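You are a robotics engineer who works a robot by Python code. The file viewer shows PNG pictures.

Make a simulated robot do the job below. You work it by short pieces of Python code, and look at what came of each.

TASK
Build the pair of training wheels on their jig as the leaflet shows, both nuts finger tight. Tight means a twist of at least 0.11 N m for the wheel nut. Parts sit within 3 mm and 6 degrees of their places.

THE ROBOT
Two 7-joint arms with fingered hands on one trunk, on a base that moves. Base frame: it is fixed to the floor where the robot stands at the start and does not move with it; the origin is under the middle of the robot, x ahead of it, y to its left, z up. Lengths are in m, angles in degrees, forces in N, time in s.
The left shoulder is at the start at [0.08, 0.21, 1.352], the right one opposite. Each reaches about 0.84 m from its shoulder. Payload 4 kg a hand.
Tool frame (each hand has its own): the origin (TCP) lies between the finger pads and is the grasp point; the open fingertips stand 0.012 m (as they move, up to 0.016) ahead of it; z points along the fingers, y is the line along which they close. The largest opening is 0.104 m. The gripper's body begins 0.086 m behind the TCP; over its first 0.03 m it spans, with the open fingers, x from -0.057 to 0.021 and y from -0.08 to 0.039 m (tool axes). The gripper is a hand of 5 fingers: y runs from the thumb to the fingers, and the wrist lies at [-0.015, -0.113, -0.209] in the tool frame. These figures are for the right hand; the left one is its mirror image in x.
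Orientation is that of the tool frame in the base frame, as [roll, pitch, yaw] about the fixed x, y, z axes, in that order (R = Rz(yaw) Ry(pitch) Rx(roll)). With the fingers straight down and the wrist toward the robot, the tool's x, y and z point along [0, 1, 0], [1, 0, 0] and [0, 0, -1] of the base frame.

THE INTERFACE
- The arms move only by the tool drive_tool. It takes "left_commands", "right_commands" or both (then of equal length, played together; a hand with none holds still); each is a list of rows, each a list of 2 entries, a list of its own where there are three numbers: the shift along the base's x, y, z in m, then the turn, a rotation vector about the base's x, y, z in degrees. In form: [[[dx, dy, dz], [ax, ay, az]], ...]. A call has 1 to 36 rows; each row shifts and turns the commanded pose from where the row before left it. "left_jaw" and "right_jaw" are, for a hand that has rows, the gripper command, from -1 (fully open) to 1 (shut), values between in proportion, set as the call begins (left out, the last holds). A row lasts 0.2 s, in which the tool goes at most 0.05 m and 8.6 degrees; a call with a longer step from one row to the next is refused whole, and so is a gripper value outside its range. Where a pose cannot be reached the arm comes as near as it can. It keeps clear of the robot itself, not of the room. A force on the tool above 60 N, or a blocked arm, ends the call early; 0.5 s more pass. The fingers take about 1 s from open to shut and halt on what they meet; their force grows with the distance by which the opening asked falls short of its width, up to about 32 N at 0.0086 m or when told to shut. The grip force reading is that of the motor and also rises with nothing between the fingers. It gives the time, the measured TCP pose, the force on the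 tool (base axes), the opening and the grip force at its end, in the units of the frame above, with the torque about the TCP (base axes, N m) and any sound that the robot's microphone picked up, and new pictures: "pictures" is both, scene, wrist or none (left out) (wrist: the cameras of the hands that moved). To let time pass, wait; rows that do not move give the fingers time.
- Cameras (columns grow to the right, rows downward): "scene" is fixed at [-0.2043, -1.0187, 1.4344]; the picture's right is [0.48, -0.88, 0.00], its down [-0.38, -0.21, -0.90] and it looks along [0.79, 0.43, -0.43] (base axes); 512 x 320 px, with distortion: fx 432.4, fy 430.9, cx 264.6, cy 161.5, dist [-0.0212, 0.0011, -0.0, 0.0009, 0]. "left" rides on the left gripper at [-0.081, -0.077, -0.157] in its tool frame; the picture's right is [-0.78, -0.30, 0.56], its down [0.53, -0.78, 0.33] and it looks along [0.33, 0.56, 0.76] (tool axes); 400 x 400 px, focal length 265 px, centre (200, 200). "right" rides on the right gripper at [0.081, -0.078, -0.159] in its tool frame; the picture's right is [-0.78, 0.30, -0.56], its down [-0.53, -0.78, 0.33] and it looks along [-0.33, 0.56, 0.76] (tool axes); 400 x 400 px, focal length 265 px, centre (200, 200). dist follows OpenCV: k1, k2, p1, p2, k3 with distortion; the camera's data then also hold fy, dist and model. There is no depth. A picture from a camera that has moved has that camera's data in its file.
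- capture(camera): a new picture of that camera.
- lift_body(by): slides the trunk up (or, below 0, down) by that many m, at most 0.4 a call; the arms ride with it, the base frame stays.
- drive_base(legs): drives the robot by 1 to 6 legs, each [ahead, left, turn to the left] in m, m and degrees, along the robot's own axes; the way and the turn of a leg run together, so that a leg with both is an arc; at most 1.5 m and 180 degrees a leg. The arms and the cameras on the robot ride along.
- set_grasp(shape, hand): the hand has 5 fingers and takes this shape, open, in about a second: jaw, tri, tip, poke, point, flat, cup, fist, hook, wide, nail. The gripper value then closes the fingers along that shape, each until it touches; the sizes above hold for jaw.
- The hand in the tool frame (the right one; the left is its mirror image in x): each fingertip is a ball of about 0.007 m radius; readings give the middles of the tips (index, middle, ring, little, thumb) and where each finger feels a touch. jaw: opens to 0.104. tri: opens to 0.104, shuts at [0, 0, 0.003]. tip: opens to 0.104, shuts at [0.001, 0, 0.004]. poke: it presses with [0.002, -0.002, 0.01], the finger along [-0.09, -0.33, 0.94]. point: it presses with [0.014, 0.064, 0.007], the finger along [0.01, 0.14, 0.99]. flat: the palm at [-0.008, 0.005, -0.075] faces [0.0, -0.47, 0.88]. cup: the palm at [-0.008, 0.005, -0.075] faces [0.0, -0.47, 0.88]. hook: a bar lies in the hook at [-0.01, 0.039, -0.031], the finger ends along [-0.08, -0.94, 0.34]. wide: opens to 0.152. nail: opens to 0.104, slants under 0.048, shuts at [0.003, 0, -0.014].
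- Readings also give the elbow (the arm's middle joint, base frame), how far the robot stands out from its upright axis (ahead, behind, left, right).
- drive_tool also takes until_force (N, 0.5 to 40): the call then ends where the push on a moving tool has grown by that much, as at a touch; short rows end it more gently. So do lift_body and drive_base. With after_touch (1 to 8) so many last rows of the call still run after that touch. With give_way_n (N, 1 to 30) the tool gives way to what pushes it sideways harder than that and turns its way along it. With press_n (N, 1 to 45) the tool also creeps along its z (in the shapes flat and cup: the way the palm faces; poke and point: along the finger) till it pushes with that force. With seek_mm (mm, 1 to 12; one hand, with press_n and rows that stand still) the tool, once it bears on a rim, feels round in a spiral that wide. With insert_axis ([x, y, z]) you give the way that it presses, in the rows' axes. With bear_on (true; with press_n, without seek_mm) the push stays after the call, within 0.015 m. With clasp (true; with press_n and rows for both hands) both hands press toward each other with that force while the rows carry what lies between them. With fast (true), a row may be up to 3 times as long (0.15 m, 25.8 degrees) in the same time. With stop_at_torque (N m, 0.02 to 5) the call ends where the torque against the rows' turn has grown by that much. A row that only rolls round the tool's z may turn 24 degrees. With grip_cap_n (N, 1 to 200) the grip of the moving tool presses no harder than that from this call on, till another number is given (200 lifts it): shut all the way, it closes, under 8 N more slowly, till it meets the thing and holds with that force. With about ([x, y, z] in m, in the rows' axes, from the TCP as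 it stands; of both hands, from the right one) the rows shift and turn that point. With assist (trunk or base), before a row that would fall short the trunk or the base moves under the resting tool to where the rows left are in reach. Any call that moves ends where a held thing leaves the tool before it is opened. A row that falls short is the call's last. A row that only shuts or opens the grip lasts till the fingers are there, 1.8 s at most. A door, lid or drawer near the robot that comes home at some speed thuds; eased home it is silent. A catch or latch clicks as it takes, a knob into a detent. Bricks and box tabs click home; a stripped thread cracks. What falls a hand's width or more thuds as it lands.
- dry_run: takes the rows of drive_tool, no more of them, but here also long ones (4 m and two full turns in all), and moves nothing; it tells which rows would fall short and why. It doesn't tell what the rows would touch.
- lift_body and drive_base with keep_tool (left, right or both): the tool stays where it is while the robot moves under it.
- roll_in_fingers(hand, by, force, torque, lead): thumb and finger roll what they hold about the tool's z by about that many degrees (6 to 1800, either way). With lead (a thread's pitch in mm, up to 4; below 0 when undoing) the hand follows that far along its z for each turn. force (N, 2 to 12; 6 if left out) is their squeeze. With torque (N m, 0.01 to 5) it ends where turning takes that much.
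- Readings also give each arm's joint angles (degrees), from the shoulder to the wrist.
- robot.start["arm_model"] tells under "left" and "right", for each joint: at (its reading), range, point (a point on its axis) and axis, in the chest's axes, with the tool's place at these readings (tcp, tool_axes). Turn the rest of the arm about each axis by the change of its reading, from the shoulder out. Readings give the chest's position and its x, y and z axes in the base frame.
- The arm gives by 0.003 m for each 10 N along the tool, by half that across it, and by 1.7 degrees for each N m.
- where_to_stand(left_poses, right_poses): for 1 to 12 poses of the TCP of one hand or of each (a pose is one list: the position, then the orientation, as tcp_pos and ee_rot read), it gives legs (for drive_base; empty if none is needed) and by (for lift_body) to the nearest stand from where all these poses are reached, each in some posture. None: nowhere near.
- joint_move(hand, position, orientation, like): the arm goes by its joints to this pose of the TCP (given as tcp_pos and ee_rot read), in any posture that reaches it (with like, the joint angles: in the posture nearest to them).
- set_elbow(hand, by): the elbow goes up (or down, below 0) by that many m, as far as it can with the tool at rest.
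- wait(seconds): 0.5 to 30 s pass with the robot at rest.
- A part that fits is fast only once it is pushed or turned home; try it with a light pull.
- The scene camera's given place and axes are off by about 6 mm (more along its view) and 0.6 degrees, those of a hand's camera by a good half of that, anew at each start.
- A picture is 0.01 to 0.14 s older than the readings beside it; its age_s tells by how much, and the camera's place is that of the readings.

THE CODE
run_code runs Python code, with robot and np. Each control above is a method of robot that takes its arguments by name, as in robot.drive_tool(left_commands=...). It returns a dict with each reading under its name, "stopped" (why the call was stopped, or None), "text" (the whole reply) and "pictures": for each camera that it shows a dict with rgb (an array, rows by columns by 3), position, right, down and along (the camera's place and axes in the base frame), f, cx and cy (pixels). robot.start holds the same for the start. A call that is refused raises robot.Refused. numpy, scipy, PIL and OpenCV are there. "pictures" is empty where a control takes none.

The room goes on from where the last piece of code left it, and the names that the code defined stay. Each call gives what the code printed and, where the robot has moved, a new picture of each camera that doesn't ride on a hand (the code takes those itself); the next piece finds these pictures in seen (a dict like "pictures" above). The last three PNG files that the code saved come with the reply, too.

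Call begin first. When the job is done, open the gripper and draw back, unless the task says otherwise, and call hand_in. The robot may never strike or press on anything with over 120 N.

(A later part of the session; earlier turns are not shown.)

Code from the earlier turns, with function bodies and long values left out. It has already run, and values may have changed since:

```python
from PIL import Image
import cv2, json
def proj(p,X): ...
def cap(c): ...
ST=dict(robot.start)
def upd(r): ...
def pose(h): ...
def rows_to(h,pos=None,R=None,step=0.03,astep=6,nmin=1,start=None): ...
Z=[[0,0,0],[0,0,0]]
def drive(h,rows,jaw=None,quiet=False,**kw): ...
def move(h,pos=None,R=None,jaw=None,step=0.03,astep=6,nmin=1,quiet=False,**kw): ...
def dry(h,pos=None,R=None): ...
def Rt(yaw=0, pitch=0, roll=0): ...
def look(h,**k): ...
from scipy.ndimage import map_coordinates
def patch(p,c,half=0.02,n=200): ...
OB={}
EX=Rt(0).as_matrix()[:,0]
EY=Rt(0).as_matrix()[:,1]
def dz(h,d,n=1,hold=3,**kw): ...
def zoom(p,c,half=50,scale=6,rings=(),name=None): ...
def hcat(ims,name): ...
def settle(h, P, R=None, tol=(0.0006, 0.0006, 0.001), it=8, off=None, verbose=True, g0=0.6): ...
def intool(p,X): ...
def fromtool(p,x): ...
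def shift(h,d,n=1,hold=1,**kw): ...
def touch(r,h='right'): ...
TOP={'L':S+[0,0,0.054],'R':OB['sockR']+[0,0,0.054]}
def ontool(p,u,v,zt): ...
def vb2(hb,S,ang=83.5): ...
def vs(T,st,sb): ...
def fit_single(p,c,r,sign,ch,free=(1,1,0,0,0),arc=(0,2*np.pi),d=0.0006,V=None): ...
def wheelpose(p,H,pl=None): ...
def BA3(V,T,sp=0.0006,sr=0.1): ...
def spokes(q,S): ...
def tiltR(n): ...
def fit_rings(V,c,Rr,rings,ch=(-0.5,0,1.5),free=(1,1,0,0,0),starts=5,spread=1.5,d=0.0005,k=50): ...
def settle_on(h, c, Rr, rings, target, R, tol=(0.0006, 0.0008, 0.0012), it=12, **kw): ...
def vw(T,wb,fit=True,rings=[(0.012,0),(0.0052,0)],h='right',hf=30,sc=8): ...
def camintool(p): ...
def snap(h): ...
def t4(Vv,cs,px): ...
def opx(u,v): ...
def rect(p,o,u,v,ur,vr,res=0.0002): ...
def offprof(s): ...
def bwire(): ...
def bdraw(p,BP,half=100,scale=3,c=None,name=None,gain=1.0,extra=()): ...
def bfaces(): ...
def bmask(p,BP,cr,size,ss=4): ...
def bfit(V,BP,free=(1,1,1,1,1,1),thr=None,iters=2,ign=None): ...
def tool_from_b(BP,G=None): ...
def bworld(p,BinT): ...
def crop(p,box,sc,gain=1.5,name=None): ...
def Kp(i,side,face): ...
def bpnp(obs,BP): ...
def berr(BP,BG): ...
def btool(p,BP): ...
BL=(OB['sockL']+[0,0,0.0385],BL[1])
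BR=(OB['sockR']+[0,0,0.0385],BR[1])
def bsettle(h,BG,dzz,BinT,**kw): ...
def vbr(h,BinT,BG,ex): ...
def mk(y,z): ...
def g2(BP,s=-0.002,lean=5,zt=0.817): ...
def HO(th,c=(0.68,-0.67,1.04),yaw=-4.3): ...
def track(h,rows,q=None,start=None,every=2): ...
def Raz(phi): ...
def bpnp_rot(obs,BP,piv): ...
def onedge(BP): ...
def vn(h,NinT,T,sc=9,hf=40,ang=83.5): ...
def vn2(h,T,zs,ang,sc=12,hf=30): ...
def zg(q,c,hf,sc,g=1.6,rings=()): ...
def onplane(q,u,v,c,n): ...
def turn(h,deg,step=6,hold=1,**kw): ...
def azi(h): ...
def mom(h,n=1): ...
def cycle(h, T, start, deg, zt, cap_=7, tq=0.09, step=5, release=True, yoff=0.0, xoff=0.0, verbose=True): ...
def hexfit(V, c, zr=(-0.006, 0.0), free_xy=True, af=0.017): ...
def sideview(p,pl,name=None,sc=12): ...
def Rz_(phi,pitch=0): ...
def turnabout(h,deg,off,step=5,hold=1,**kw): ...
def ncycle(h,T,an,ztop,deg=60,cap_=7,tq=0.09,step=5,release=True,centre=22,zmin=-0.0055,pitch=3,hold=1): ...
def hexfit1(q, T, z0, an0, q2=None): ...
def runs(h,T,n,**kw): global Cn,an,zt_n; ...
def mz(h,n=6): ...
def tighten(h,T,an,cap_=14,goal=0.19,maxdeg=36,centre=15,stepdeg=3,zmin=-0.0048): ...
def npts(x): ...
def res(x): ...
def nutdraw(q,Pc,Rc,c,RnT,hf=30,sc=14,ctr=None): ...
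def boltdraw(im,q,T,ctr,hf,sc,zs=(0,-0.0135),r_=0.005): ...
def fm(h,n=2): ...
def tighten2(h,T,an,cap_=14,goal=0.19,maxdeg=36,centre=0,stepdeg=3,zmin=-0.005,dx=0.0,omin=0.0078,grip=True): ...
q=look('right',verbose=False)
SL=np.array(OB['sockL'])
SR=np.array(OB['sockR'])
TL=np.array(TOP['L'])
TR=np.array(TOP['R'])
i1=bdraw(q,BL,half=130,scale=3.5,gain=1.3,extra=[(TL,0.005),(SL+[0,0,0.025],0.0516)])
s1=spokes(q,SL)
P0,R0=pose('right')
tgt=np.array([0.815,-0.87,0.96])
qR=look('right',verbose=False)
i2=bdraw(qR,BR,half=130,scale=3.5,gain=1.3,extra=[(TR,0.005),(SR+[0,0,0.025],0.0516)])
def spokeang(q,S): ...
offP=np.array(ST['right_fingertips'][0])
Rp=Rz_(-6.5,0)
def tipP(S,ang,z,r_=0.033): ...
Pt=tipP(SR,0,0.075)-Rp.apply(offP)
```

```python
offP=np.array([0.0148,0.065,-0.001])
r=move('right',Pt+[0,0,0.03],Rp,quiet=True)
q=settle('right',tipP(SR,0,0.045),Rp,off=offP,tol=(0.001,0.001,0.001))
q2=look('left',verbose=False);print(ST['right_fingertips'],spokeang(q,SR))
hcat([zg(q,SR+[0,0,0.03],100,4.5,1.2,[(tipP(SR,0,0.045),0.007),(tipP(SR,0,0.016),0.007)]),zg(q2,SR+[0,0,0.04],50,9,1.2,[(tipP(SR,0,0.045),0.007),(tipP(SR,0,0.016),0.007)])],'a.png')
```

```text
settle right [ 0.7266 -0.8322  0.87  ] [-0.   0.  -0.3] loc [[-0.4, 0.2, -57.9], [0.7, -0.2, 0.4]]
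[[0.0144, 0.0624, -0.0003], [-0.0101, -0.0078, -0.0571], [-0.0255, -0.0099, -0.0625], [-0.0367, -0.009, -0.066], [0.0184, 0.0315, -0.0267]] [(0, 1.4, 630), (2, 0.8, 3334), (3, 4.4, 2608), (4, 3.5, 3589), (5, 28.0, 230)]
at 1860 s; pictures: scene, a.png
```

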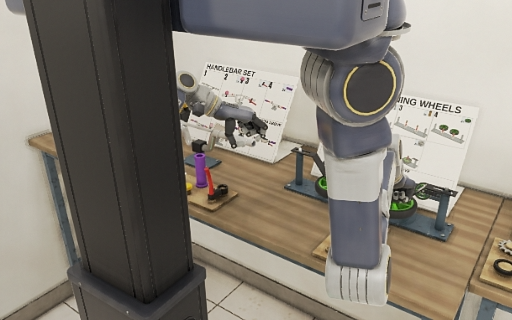

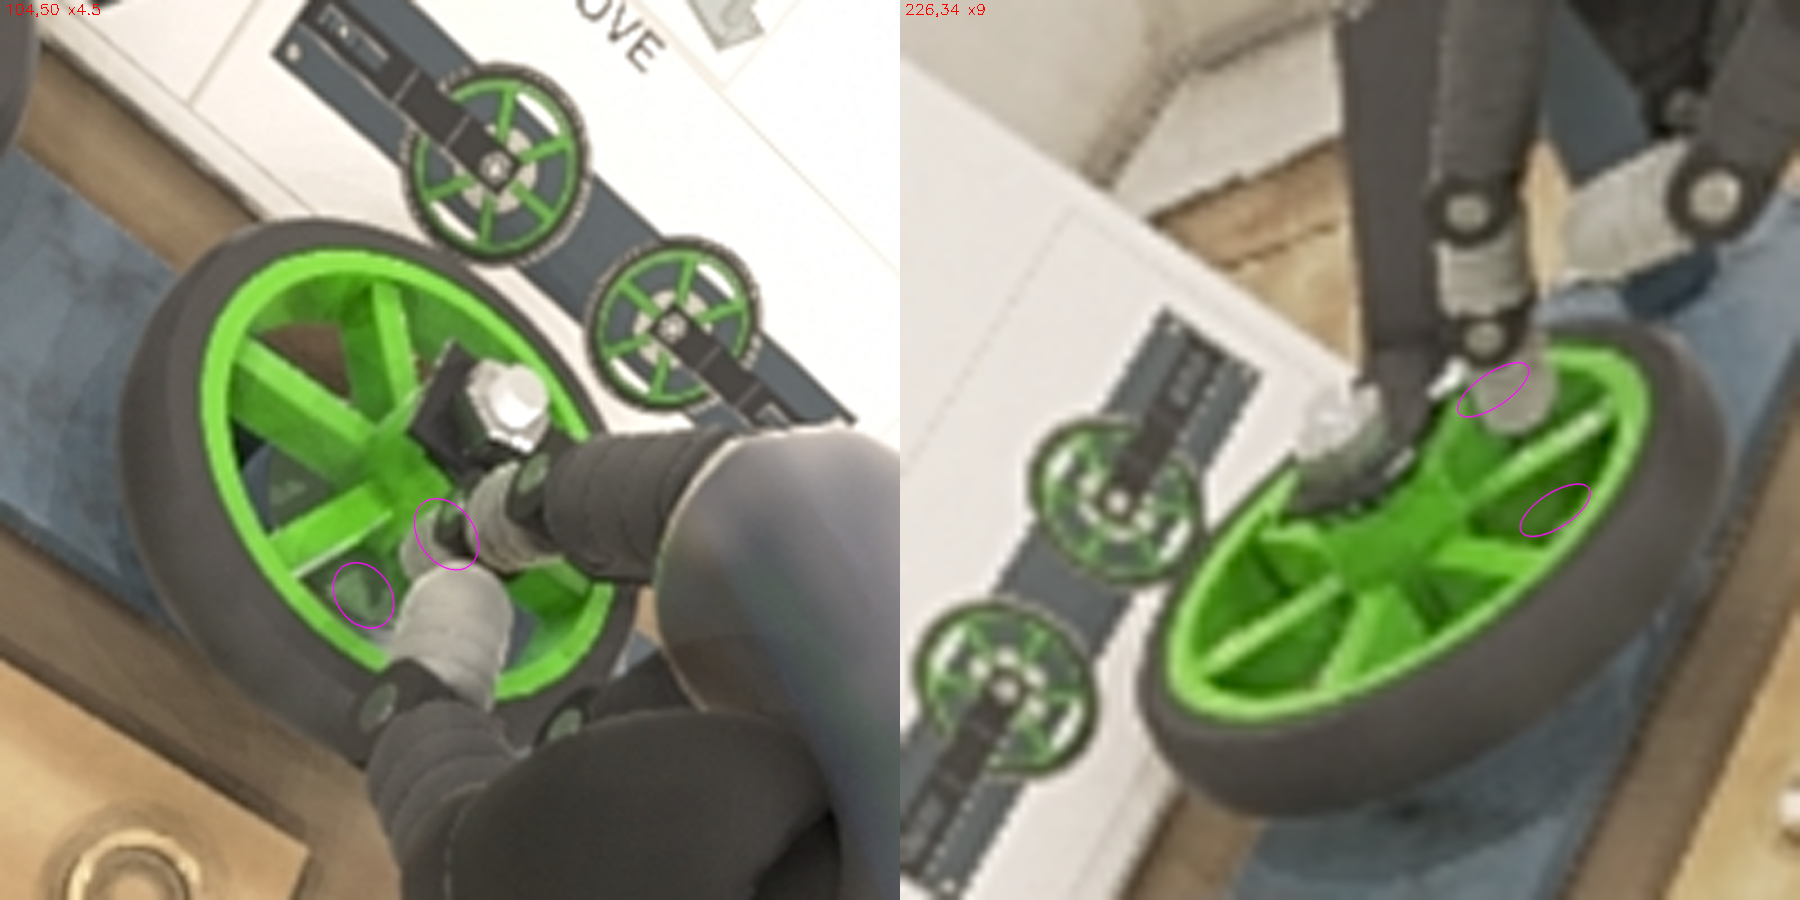

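```python
offP=np.array([0.0146,0.0625,-0.0003])
def sa(q,S,ks):
    o=[x for x in spokeang(q,S) if x[0] in ks];return o
q=settle('right',tipP(SR,-2,0.036),Rp,off=offP,tol=(0.0008,0.0008,0.001))
r=drive('right',[[[0,0,-0.004],[0,0,0]]]*5+[Z]*2,until_force=2)
q=look('right',verbose=False);print('tip',np.round((fromtool(q,offP)-tipP(SR,0,0.016))*1000,1),spokeang(q,SR))
ims=[spokes(q,SR)]
if not r['stopped']:
  for k in range(4):
    r=drive('right',[[[float(0.0007*EX[0]),float(0.0007*EX[1]),0],[0,0,0]]]*2+[Z]*3,quiet=True)
    q=look('right',verbose=False);e=fromtool(q,offP)-tipP(SR,0,0.016);print('along %.1f out %.1f z %.1f'%(e@EX*1000,-e@EY*1000,e[2]*1000),ST['right_mean force'],touch(r,'right'),spokeang(q,SR))
    if np.linalg.norm(ST['right_mean force'])>1.2: break
ims.append(spokes(q,SR));hcat(ims,'a.png')
```

```text
settle right [ 0.7297 -0.8329  0.8619] [ 0.   0.  -0.2] loc [[3.2, -1.2, -8.0], [-0.0, -0.8, 0.1]]
right t=1862.2 pos [ 0.7284 -0.832   0.8416] rot [180.0, 0.0, 83.6] F [-0.4, -0.6, 0.1] M [0.0, -0.01, 0.0] open 0.0000 grip 0.0
   > left_mean force: [0.11, -0.51, -0.01]
   > right_mean force: [0.29, 0.04, -0.06]
   > right joints allow a turn about the tool's z of: [160.0, -190.0]
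tip [-1.1  0.6 -0.8] [(2, -29.4, 2975), (3, 4.2, 2248), (4, 4.2, 3541), (5, 3.4, 1587)]
along 1.2 out 0.6 z -0.3 [0.07, -0.02, -0.08] [] [(2, -27.4, 2712), (3, 5.0, 2253), (4, 4.2, 3488), (5, 2.2, 1723)]
along 2.4 out 0.5 z -1.4 [0.18, 0.06, 0.07] [] [(0, -8.0, 229), (2, -27.3, 3025), (3, 4.2, 2430), (4, 5.4, 3598), (5, 2.3, 2106)]
along 3.9 out 0.2 z -1.3 [0.12, 0.01, 0.27] [] [(0, -4.5, 312), (2, -28.4, 2841), (3, 4.5, 2113), (4, 6.1, 3498), (5, 1.6, 2274)]
along 5.4 out -0.3 z -1.2 [-0.16, 0.1, -0.27] [] [(0, -2.1, 317), (2, -29.2, 2703), (3, 5.0, 2552), (4, 7.8, 3296), (5, 1.1, 2397)]
at 1867 s; pictures: scene, a.png
```

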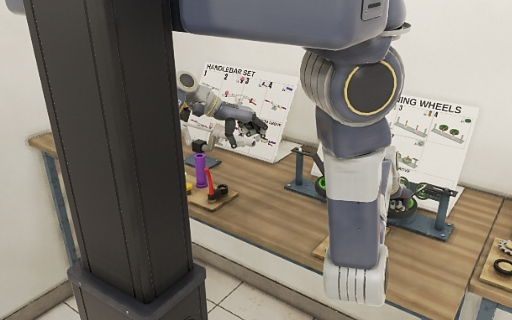

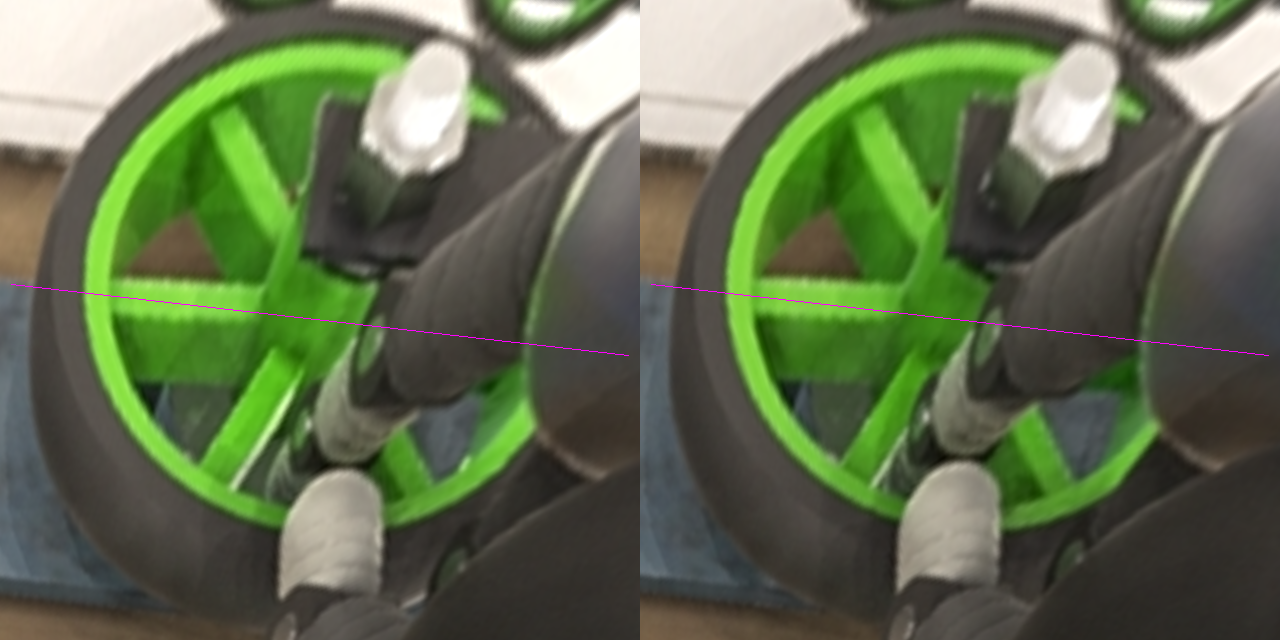

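```python
def spoke_pos(q,S,az,r0=0.024,r1=0.040,z=0.0175):
    # azimuth (deg off nominal) of the bright top face of one spoke; az in patch angle
    im=patch(q,S+[0,0,z],0.07,640).astype(np.float32);g=im[...,1]
    ds=np.arange(-14,14.01,0.25);rs=np.linspace(r0,r1,15);sc=[]
    for d in ds:
        a=np.radians(az+d);v=[]
        for w in (-0.003,0.003,-0.0047,0.0047):
            X=rs*np.cos(a)-w*np.sin(a);Y=rs*np.sin(a)+w*np.cos(a);v.append(map_coordinates(g,[319.5-Y*640/0.14,319.5+X*640/0.14],order=1).mean())
        sc.append(v[0]+v[1]-v[2]-v[3])
    return float(ds[int(np.argmax(sc))])
print(spoke_pos(q,SR,173.5),spoke_pos(q,SR,113.5));b0=(spoke_pos(q,SR,173.5)+spoke_pos(q,SR,113.5))/2
for k in range(7):
    r=drive('right',[[[float(0.0005*EX[0]),float(0.0005*EX[1]),0],[0,0,0]]]*2+[Z]*3,quiet=True)
    q=look('right',verbose=False);e=fromtool(q,offP)-tipP(SR,0,0.016);b=(spoke_pos(q,SR,173.5),spoke_pos(q,SR,113.5))
    print('along %.1f out %.1f z %.1f'%(e@EX*1000,-e@EY*1000,e[2]*1000),ST['right_mean force'],touch(r,'right'),b,sa(q,SR,[3]))
    if np.linalg.norm(ST['right_mean force'])>1.2 or np.mean(b)<b0-3.3: break
hcat([ims[0],spokes(q,SR)],'a.png')
```

```text
0.75 2.75
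along 6.4 out -0.6 z -0.7 [-0.09, -0.45, 0.04] [] (-0.75, 1.75) [(3, 3.4, 2309)]
along 6.7 out -0.2 z -1.2 [0.15, -0.17, 0.29] [] (-1.25, 1.0) [(3, 2.2, 2330)]
along 8.2 out -0.5 z -1.1 [0.1, -0.18, 0.21] [] (-2.5, 0.0) [(3, 0.5, 2281)]
along 9.7 out -0.0 z -0.6 [0.21, -0.13, 0.51] [] (-5.0, -2.75) [(3, -1.3, 2353)]
at 1871 s; pictures: scene, a.png
```

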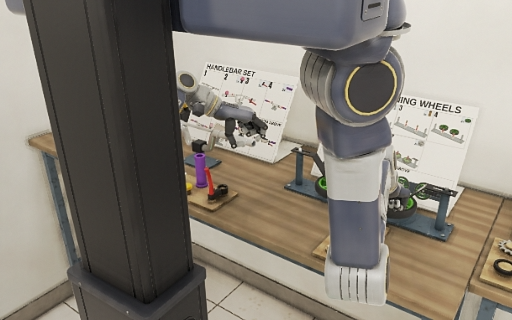

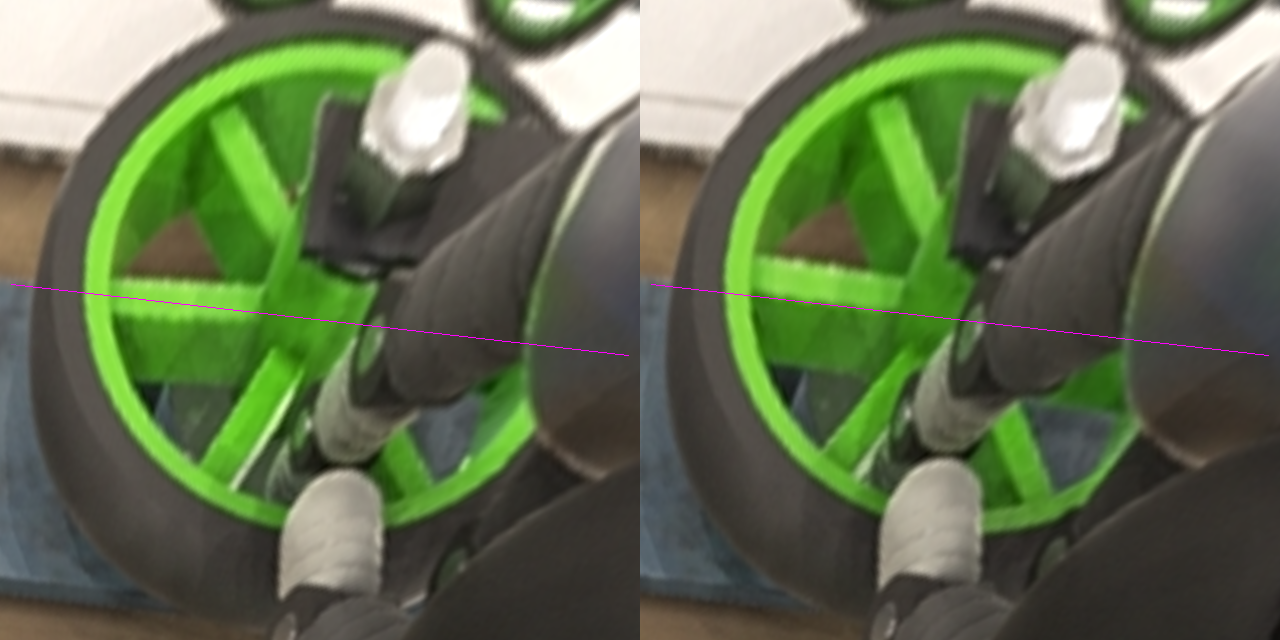

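```python
r=shift('right',-0.008*np.array(EX),n=4,hold=1,quiet=True)
r=dz('right',0.08,n=8,hold=1,quiet=True)
r=shift('left',[-0.03,0.03,0.06],n=4,hold=1)
r=move('right',tipP(SL,2,0.09)-Rp.apply(offP),Rp)
r=move('right',tipP(SL,2,0.045)-Rp.apply(offP),Rp,step=0.015,quiet=True)
q=settle('right',tipP(SL,2,0.036),Rp,off=offP,tol=(0.0008,0.0008,0.001))
print(ST['right_fingertips'][0],spokeang(q,SL))
hcat([zg(q,SL+[0,0,0.03],100,3.2,1.2,[(tipP(SL,2,0.036),0.007),(tipP(SL,2,0.016),0.007)]),spokes(q,SL)],'a.png')
```

```text
left t=1875.9 pos [ 0.6882 -0.433   1.0302] rot [162.0, 0.2, 38.1] F [0.0, -0.3, 0.4] M [0.01, -0.04, -0.05] open 0.0277 grip 0.1
   > left joints allow a turn about the tool's z of: [170.0, -110.0]
right t=1877.7 pos [ 0.7493 -0.6701  0.9177] rot [180.0, 0.0, 83.6] F [0.2, 0.1, 0.2] M [-0.01, 0.02, 0.0] open 0.0000 grip 0.1
   > right joints allow a turn about the tool's z of: [70.0, -170.0]
settle right [ 0.7481 -0.6679  0.8624] [ 0.1  0.  -0.1] loc [[1.0, 0.6, -9.7], [0.3, -0.8, 0.0], [1.1, -0.7, -0.4], [0.4, -0.6, -0.2]]
[0.0144, 0.0624, -0.0003] [(0, 17.2, 1021), (3, -5.5, 982), (4, -4.8, 3856), (5, 25.1, 305)]
at 1881 s; pictures: scene, a.png
```

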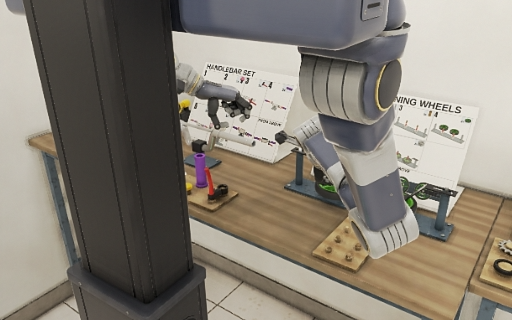

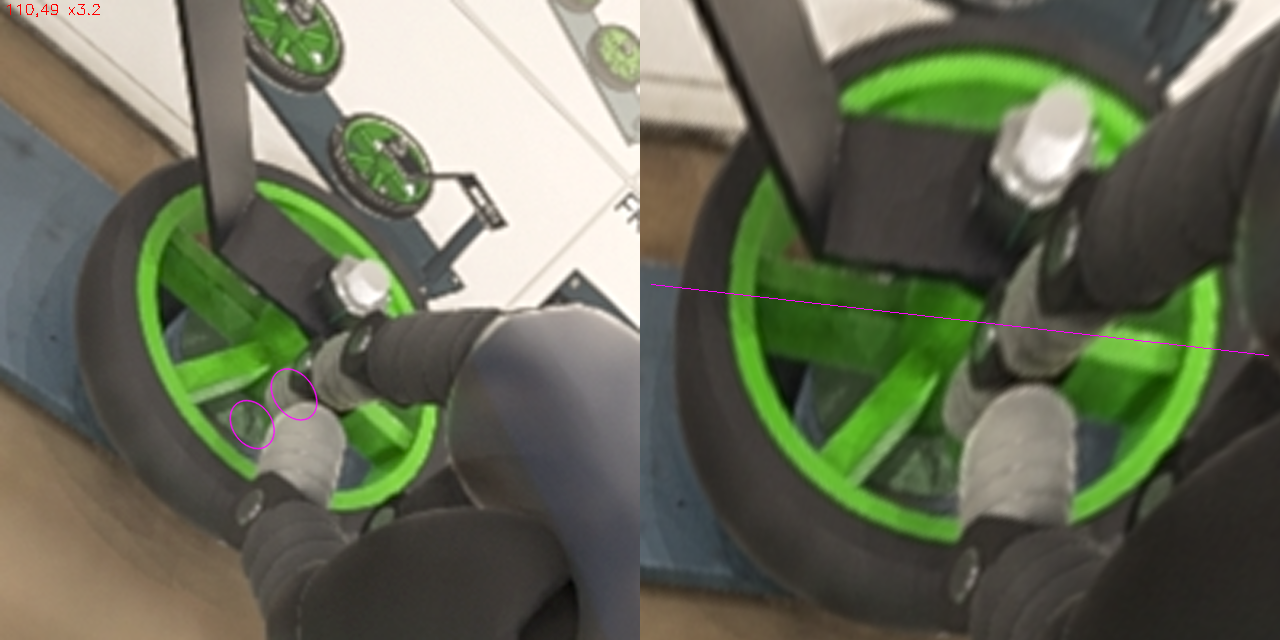

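```python
r=drive('right',[[[0,0,-0.004],[0,0,0]]]*5+[Z]*2,until_force=2)
q=look('right',verbose=False);b0=spoke_pos(q,SL,233.5);print('tip',np.round((fromtool(q,offP)-tipP(SL,0,0.016))*1000,1),spokeang(q,SL),b0)
ims=[spokes(q,SL)]
if not r['stopped']:
  for k in range(14):
    r=drive('right',[[[float(-0.0005*EX[0]),float(-0.0005*EX[1]),0],[0,0,0]]]*2+[Z]*3,quiet=True)
    q=look('right',verbose=False);e=fromtool(q,offP)-tipP(SL,0,0.016);b=spoke_pos(q,SL,233.5);s4=sa(q,SL,[4])
    print('along %.1f out %.1f z %.1f'%(e@EX*1000,-e@EY*1000,e[2]*1000),ST['right_mean force'],touch(r,'right'),b,s4)
    if np.linalg.norm(ST['right_mean force'])>1.2 or b>b0+3.6 or (s4 and s4[0][1]>-1.0) or e@EX<-0.0095: break
ims.append(spokes(q,SL));hcat(ims,'a.png')
```

```text
right t=1882.6 pos [ 0.7494 -0.6675  0.8413] rot [-179.9, 0.1, 83.6] F [0.4, 0.0, 0.0] M [0.0, -0.01, -0.01] open 0.0000 grip 0.0
   > left_mean force: [-0.08, -0.12, -0.15]
   > right_mean force: [0.0, -0.12, -0.22]
   > right joints allow a turn about the tool's z of: [100.0, -150.0]
tip [ 0.2  1.7 -0.4] [(3, -9.7, 1311), (4, -5.0, 3512), (5, -3.6, 1540)] -5.0
along 1.6 out -0.1 z -0.3 [0.03, -0.11, -0.03] [] -4.75 [(4, -4.6, 3367)]
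along 0.2 out -0.1 z -0.6 [0.24, 0.11, -0.19] [] -4.5 [(4, -4.4, 3266)]
along -1.4 out -0.1 z -1.0 [-0.27, 0.01, -0.3] [] -4.5 [(4, -5.0, 3229)]
along -2.6 out 0.7 z -0.2 [0.09, -0.14, 0.28] [] -4.25 [(4, -5.3, 3410)]
along -3.1 out 0.0 z 0.2 [0.27, -0.12, 0.03] [] -4.25 [(4, -5.1, 3290)]
along -3.8 out 0.2 z -1.0 [-0.1, 0.14, -0.03] [] -4.25 [(4, -4.6, 3186)]
along -5.2 out 0.9 z 0.1 [-0.19, -0.2, -0.14] [] -2.25 [(4, -3.1, 3048)]
along -6.4 out 0.4 z -1.3 [0.36, 0.09, -0.04] [] -0.25 [(4, -0.4, 3206)]
at 1891 s; pictures: scene, a.png
```

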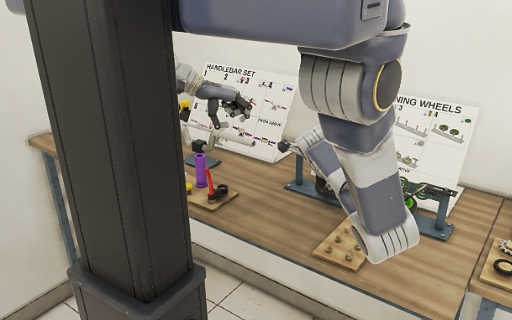

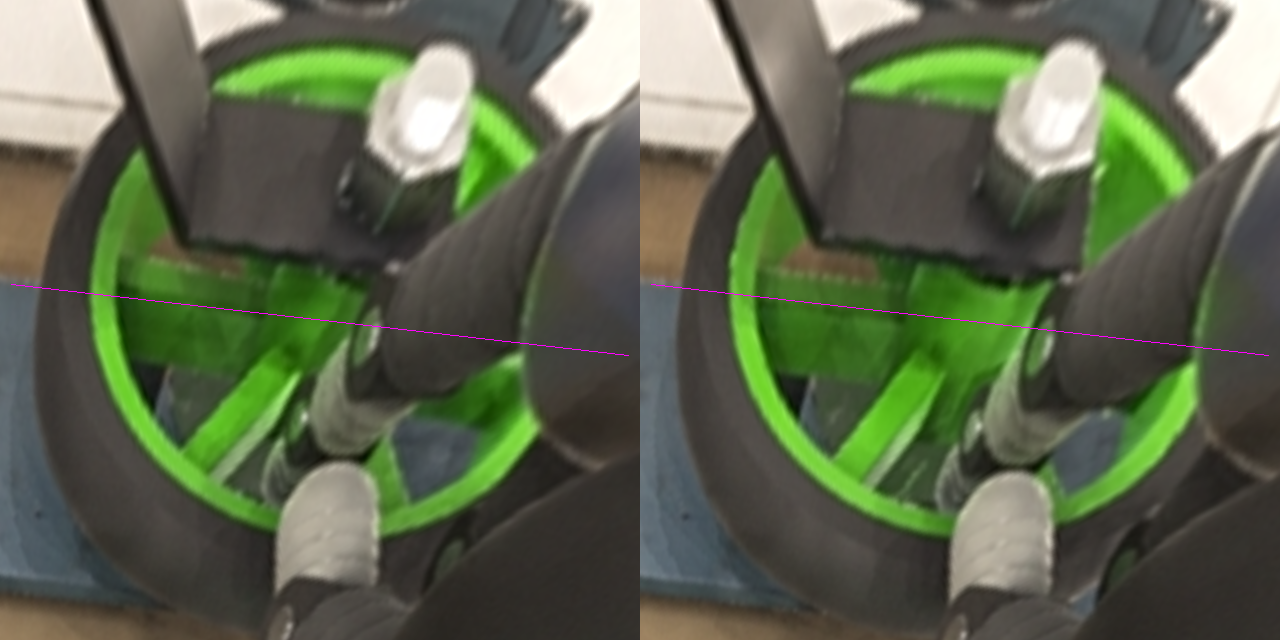

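```python
r=shift('right',0.007*np.array(EX),n=4,hold=1,quiet=True)
r=dz('right',0.10,n=8,hold=1,quiet=True)
r=upd(robot.set_grasp(shape='jaw',hand='right'))
r=drive('right',[Z]*3,jaw=-1,quiet=True)
VV={'L':[],'R':[]}
def viewat(S,d,az,pitch=0):
    R=Rz_(az,pitch);P=S+d
    rows=rows_to('right',P,R);t=robot.dry_run(right_commands=rows)['text']
    if 'every row' not in t: print('skip',t[:200]);return None
    move('right',P,R,quiet=True);drive('right',[Z]*2,quiet=True);return look('right',verbose=False)
for key,S_ in (('L',SL),('R',SR)):
    for d,az in (((-0.12,-0.03,0.12),-6.5),((-0.05,-0.07,0.15),-6.5),((-0.13,-0.12,0.10),5)):
        v=viewat(S_,np.array(d),az)
        if v is not None: VV[key].append(v);print(key,v['position'],'tcpc' in v)
hcat([zg(v,SL+[0,0,0.03],80,4,1.2,[(SL+[0,0,0.025],0.0516),(TL,0.005)]) for v in VV['L']],'a.png')
hcat([zg(v,SR+[0,0,0.03],80,4,1.2,[(SR+[0,0,0.025],0.0516),(TR,0.005)]) for v in VV['R']],'b.png')
```

```text
L [ 0.6593 -0.6134  1.0999] True
L [ 0.7311 -0.6559  1.1318] True
L [ 0.6358 -0.716   1.0806] True
R [ 0.6411 -0.7773  1.1015] True
R [ 0.7111 -0.8166  1.1319] True
R [ 0.6163 -0.8793  1.0813] True
at 1906 s; pictures: scene, a.png, b.png
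```

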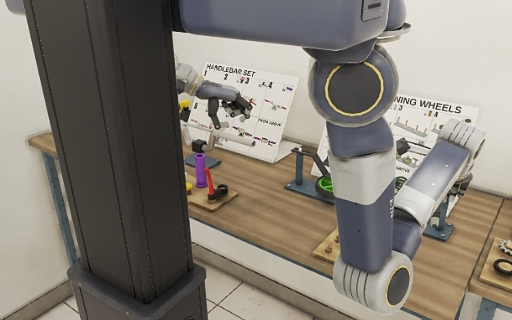

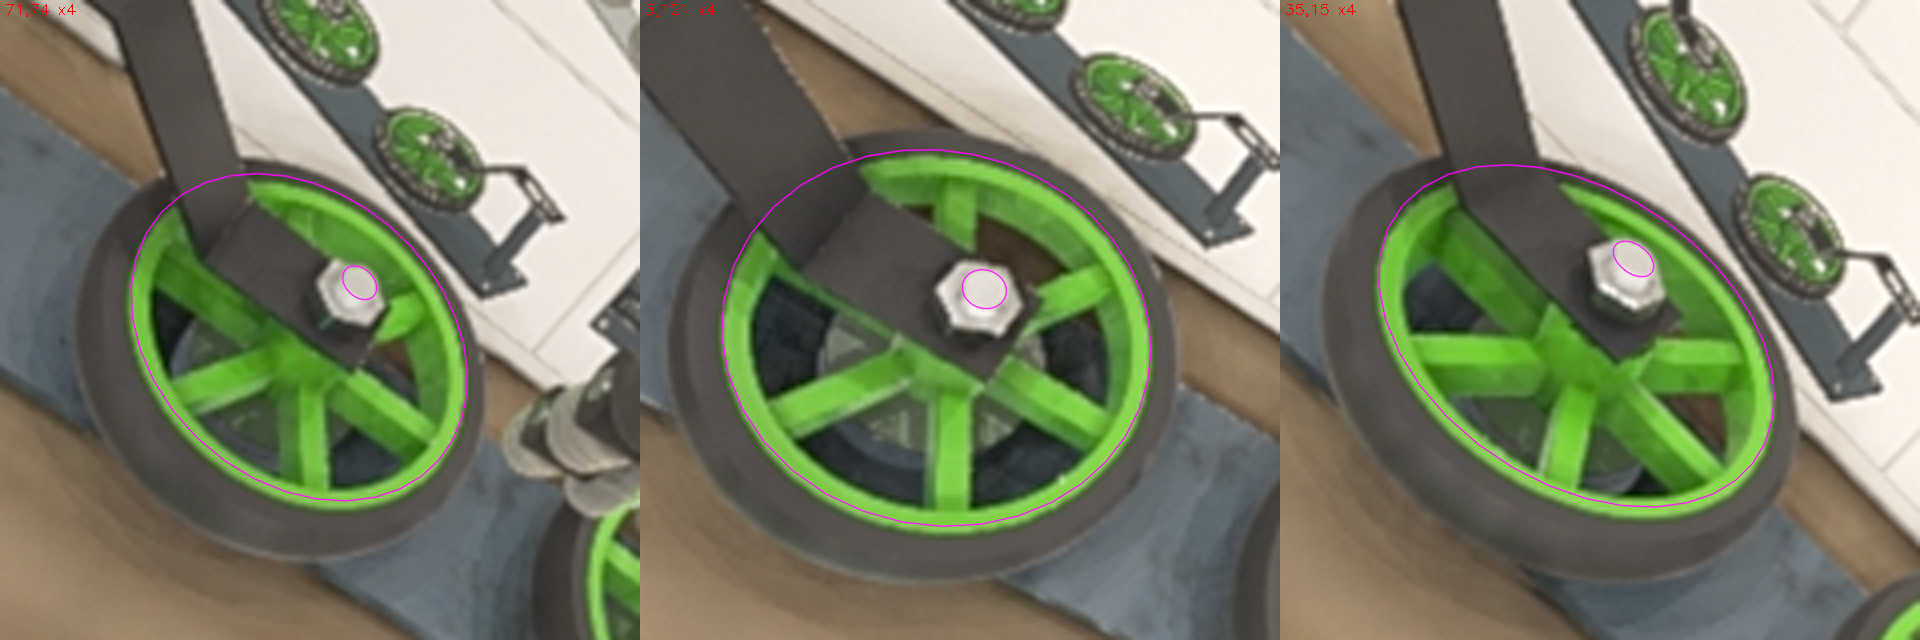

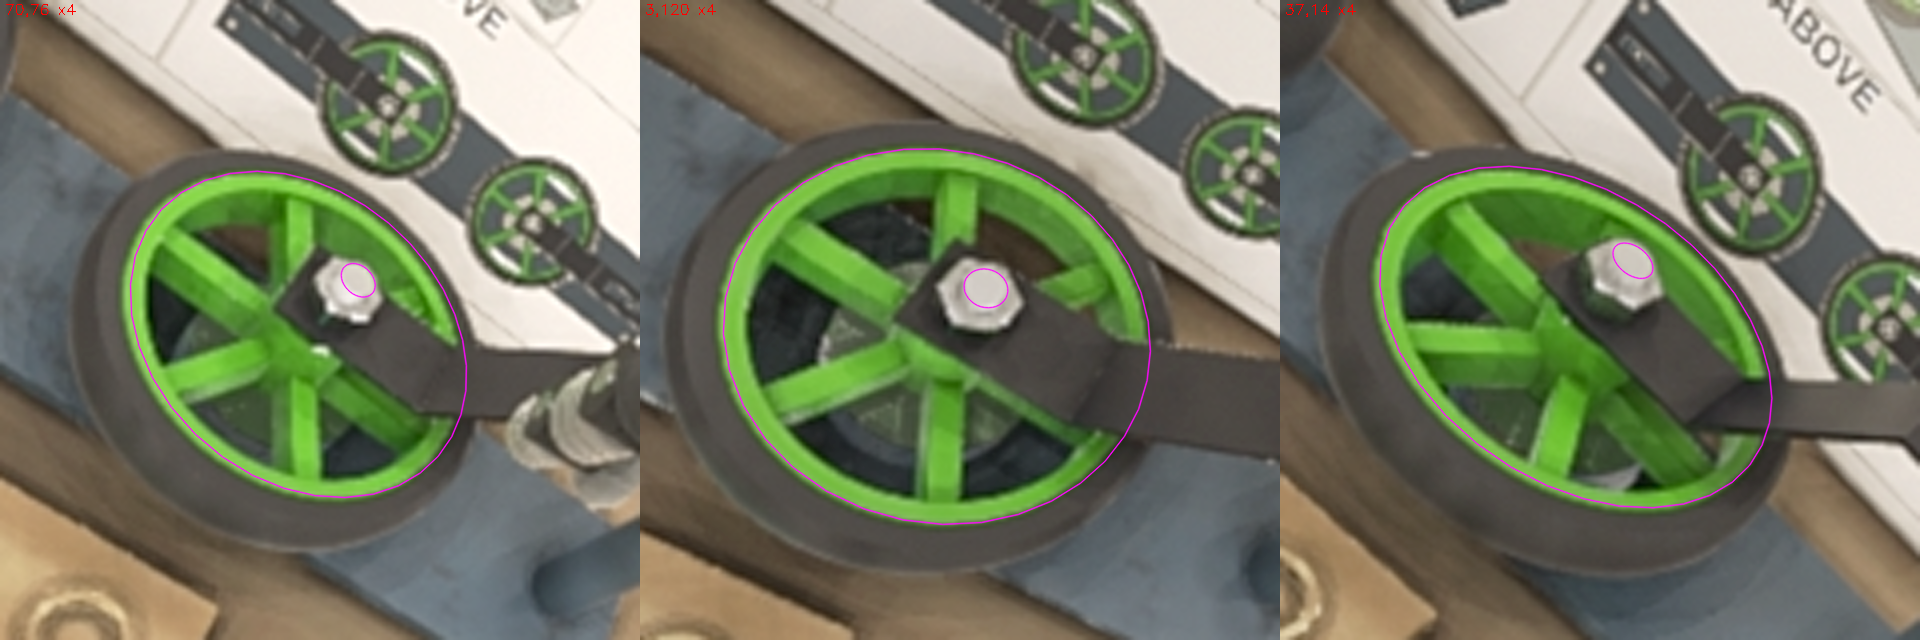

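```python
from scipy.optimize import least_squares
def rimpts(v,S):
    g=v['rgb'].astype(np.float32);g=g[...,1]-0.5*(g[...,0]+g[...,2]);out=[]
    for a in np.radians(np.arange(0,360,4)):
        rs=np.linspace(0.044,0.060,65);P=S+[0,0,0.024]+np.outer(rs,[np.cos(a),np.sin(a),0]);uv=proj(v,P)
        if uv.min()<2 or uv.max()>397: continue
        s=map_coordinates(g,uv.T[::-1],order=1)
        if s.max()<70 or s[-1]>12: continue
        lv=0.5*(s.max()+s[-1]);i=np.where(s>lv)[0].max();f=(s[i]-lv)/(s[i]-s[i+1]);out.append(uv[i]+f*(uv[i+1]-uv[i]))
    return np.array(out)
def rimfit(V,S,r0=None):
    PT=[rimpts(v,S) for v in V]
    def res(x):
        C=S+x[:3]/1000;n=np.array([np.radians(x[3]),np.radians(x[4]),1]);n/=np.linalg.norm(n);o=[]
        for v,uv in zip(V,PT):
            D=np.array(v['along'])+np.outer((uv[:,0]-v['cx'])/v['f'],v['right'])+np.outer((uv[:,1]-v['cy'])/v['f'],v['down'])
            c0=np.array(v['position']);t=((C-c0)@n)/(D@n);Q=c0+D*t[:,None];o.append(np.linalg.norm(Q-C,axis=1)*1000-(x[5] if r0 is None else r0))
        return np.r_[np.concatenate(o),0.001*(x[5]-51.6)]
    s=least_squares(res,[0,0,24,0,0,51.6],loss='soft_l1',f_scale=0.3);return np.round(s.x,2),round(float(np.median(np.abs(s.fun))),2),[len(p) for p in PT]
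for k,S_,ex in (('L',SL,q),('R',SR,qR)):
    print(k,rimfit(VV[k],S_),spokeang(VV[k][1],S_))
```

```text
L (array([-0.45, -0.99, 21.99, -0.1 , -0.14, 51.99]), 0.05, [79, 80, 79]) [(0, 1.1, 4076), (1, 0.1, 2821), (2, -8.6, 1566), (3, -1.5, 1538), (4, -1.1, 4093), (5, -0.8, 4127)]
R (array([ 0.7 ,  0.8 , 22.1 , -0.08,  0.17, 51.98]), 0.06, [78, 79, 76]) [(0, -0.2, 2071), (1, 7.2, 1186), (2, -4.3, 2411), (3, -2.5, 3646), (4, -3.0, 4232), (5, -2.6, 3926)]
at 1906 s; pictures: none, as the robot has not moved
```

```python
i2=bdraw(VV['R'][1],BR,half=150,scale=3,gain=1.3)
P0,R0=pose('right')
r=move('right',[0.66,-0.96,1.06],Rz_(0,15))
r=upd(robot.set_grasp(shape='jaw',hand='left'))
r=drive('left',[Z]*4,jaw=-1,quiet=True)
r=move('left',[0.62,-0.45,1.08],Rt(-30,18))
r=drive('right',[Z]*2,jaw=-1,quiet=True)
qa=look('right',verbose=False);qb=look('left',verbose=False);sc=cap('scene')
hcat([cv2.resize(qb['rgb'],None,fx=2.4,fy=2.4,interpolation=cv2.INTER_CUBIC),cv2.resize(qa['rgb'],None,fx=2.4,fy=2.4,interpolation=cv2.INTER_CUBIC)],'a.png')
s0=robot.start['pictures']['scene']['rgb']
Image.fromarray(np.vstack([cv2.resize(x,None,fx=2.6,fy=2.6,interpolation=cv2.INTER_CUBIC) for x in (s0,sc['rgb'])])).save('b.png')
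print(ST['left_opening'],ST['right_opening'])
```

```text
right t=1907.9 pos [ 0.6577 -0.9601  1.0576] rot [164.9, -0.1, 89.9] F [-0.5, -0.4, 0.3] M [-0.02, 0.02, 0.02] open 0.1028 grip 0.0
   > right joints allow a turn about the tool's z of: [70.0, -210.0]
left t=1911.1 pos [ 0.6199 -0.4508  1.0806] rot [161.9, 0.1, 53.9] F [0.0, 0.2, 0.2] M [0.01, -0.01, 0.01] open 0.0977 grip 0.0
   > left joints allow a turn about the tool's z of: [220.0, -10.0]
0.0977 0.1028
at 1915 s; pictures: scene, a.png, b.png
```

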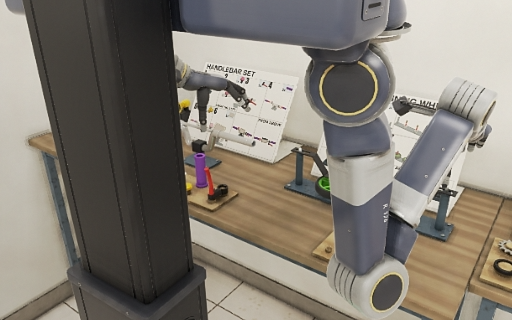

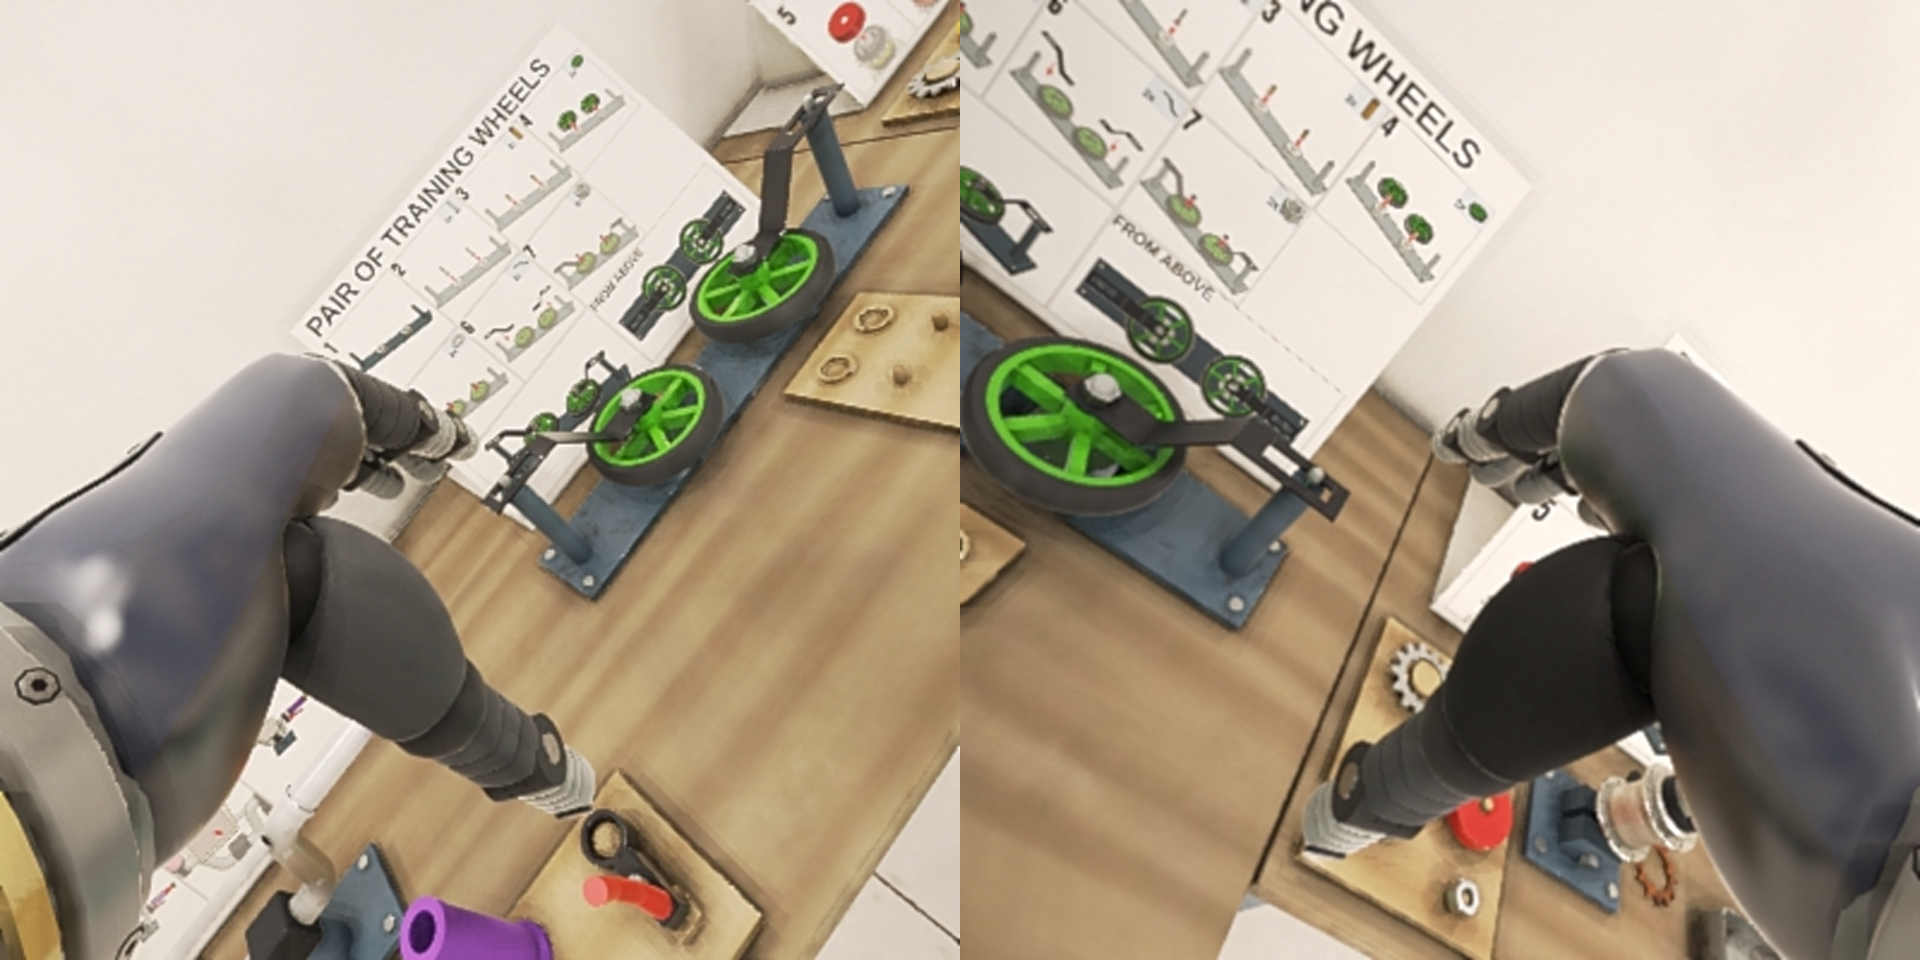

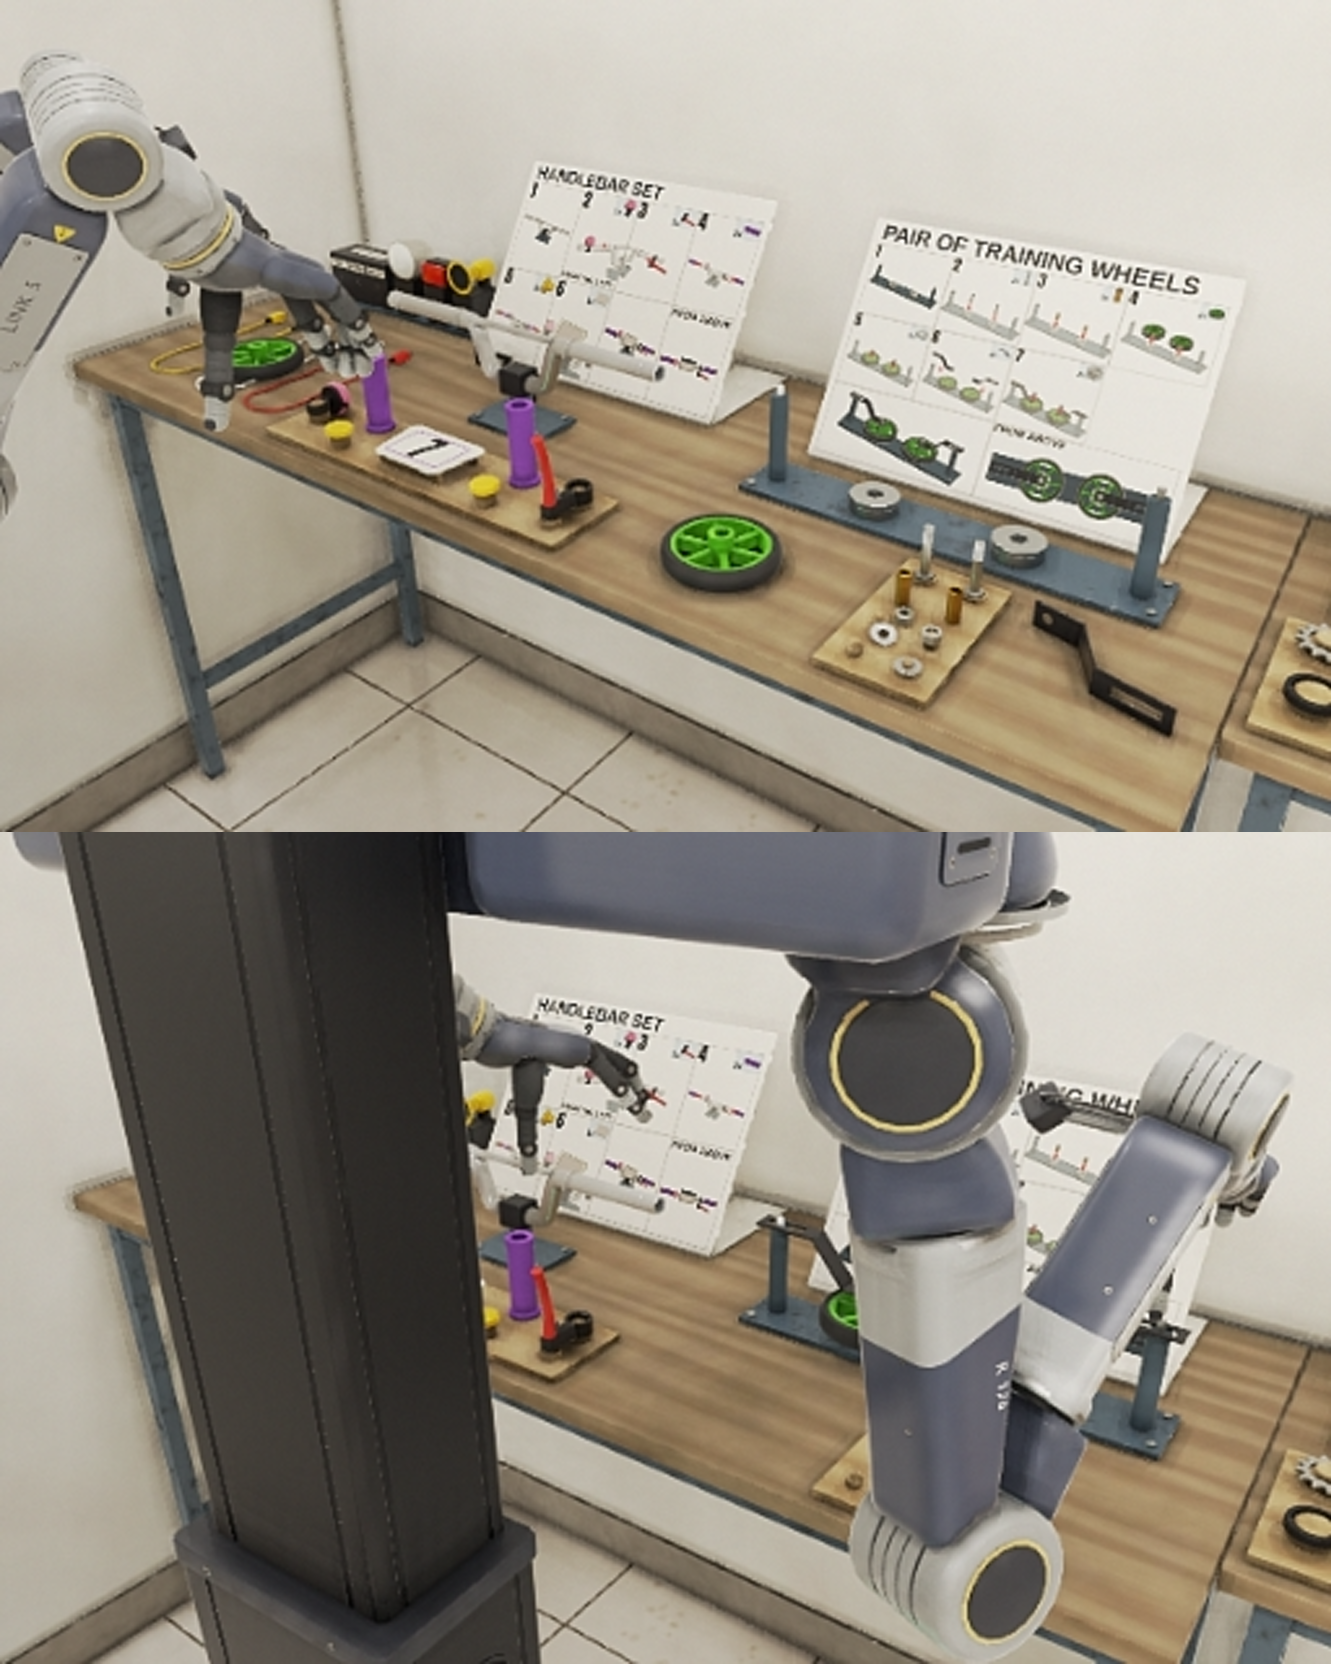

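Request:
hand_in()

```text
Handed in.
```

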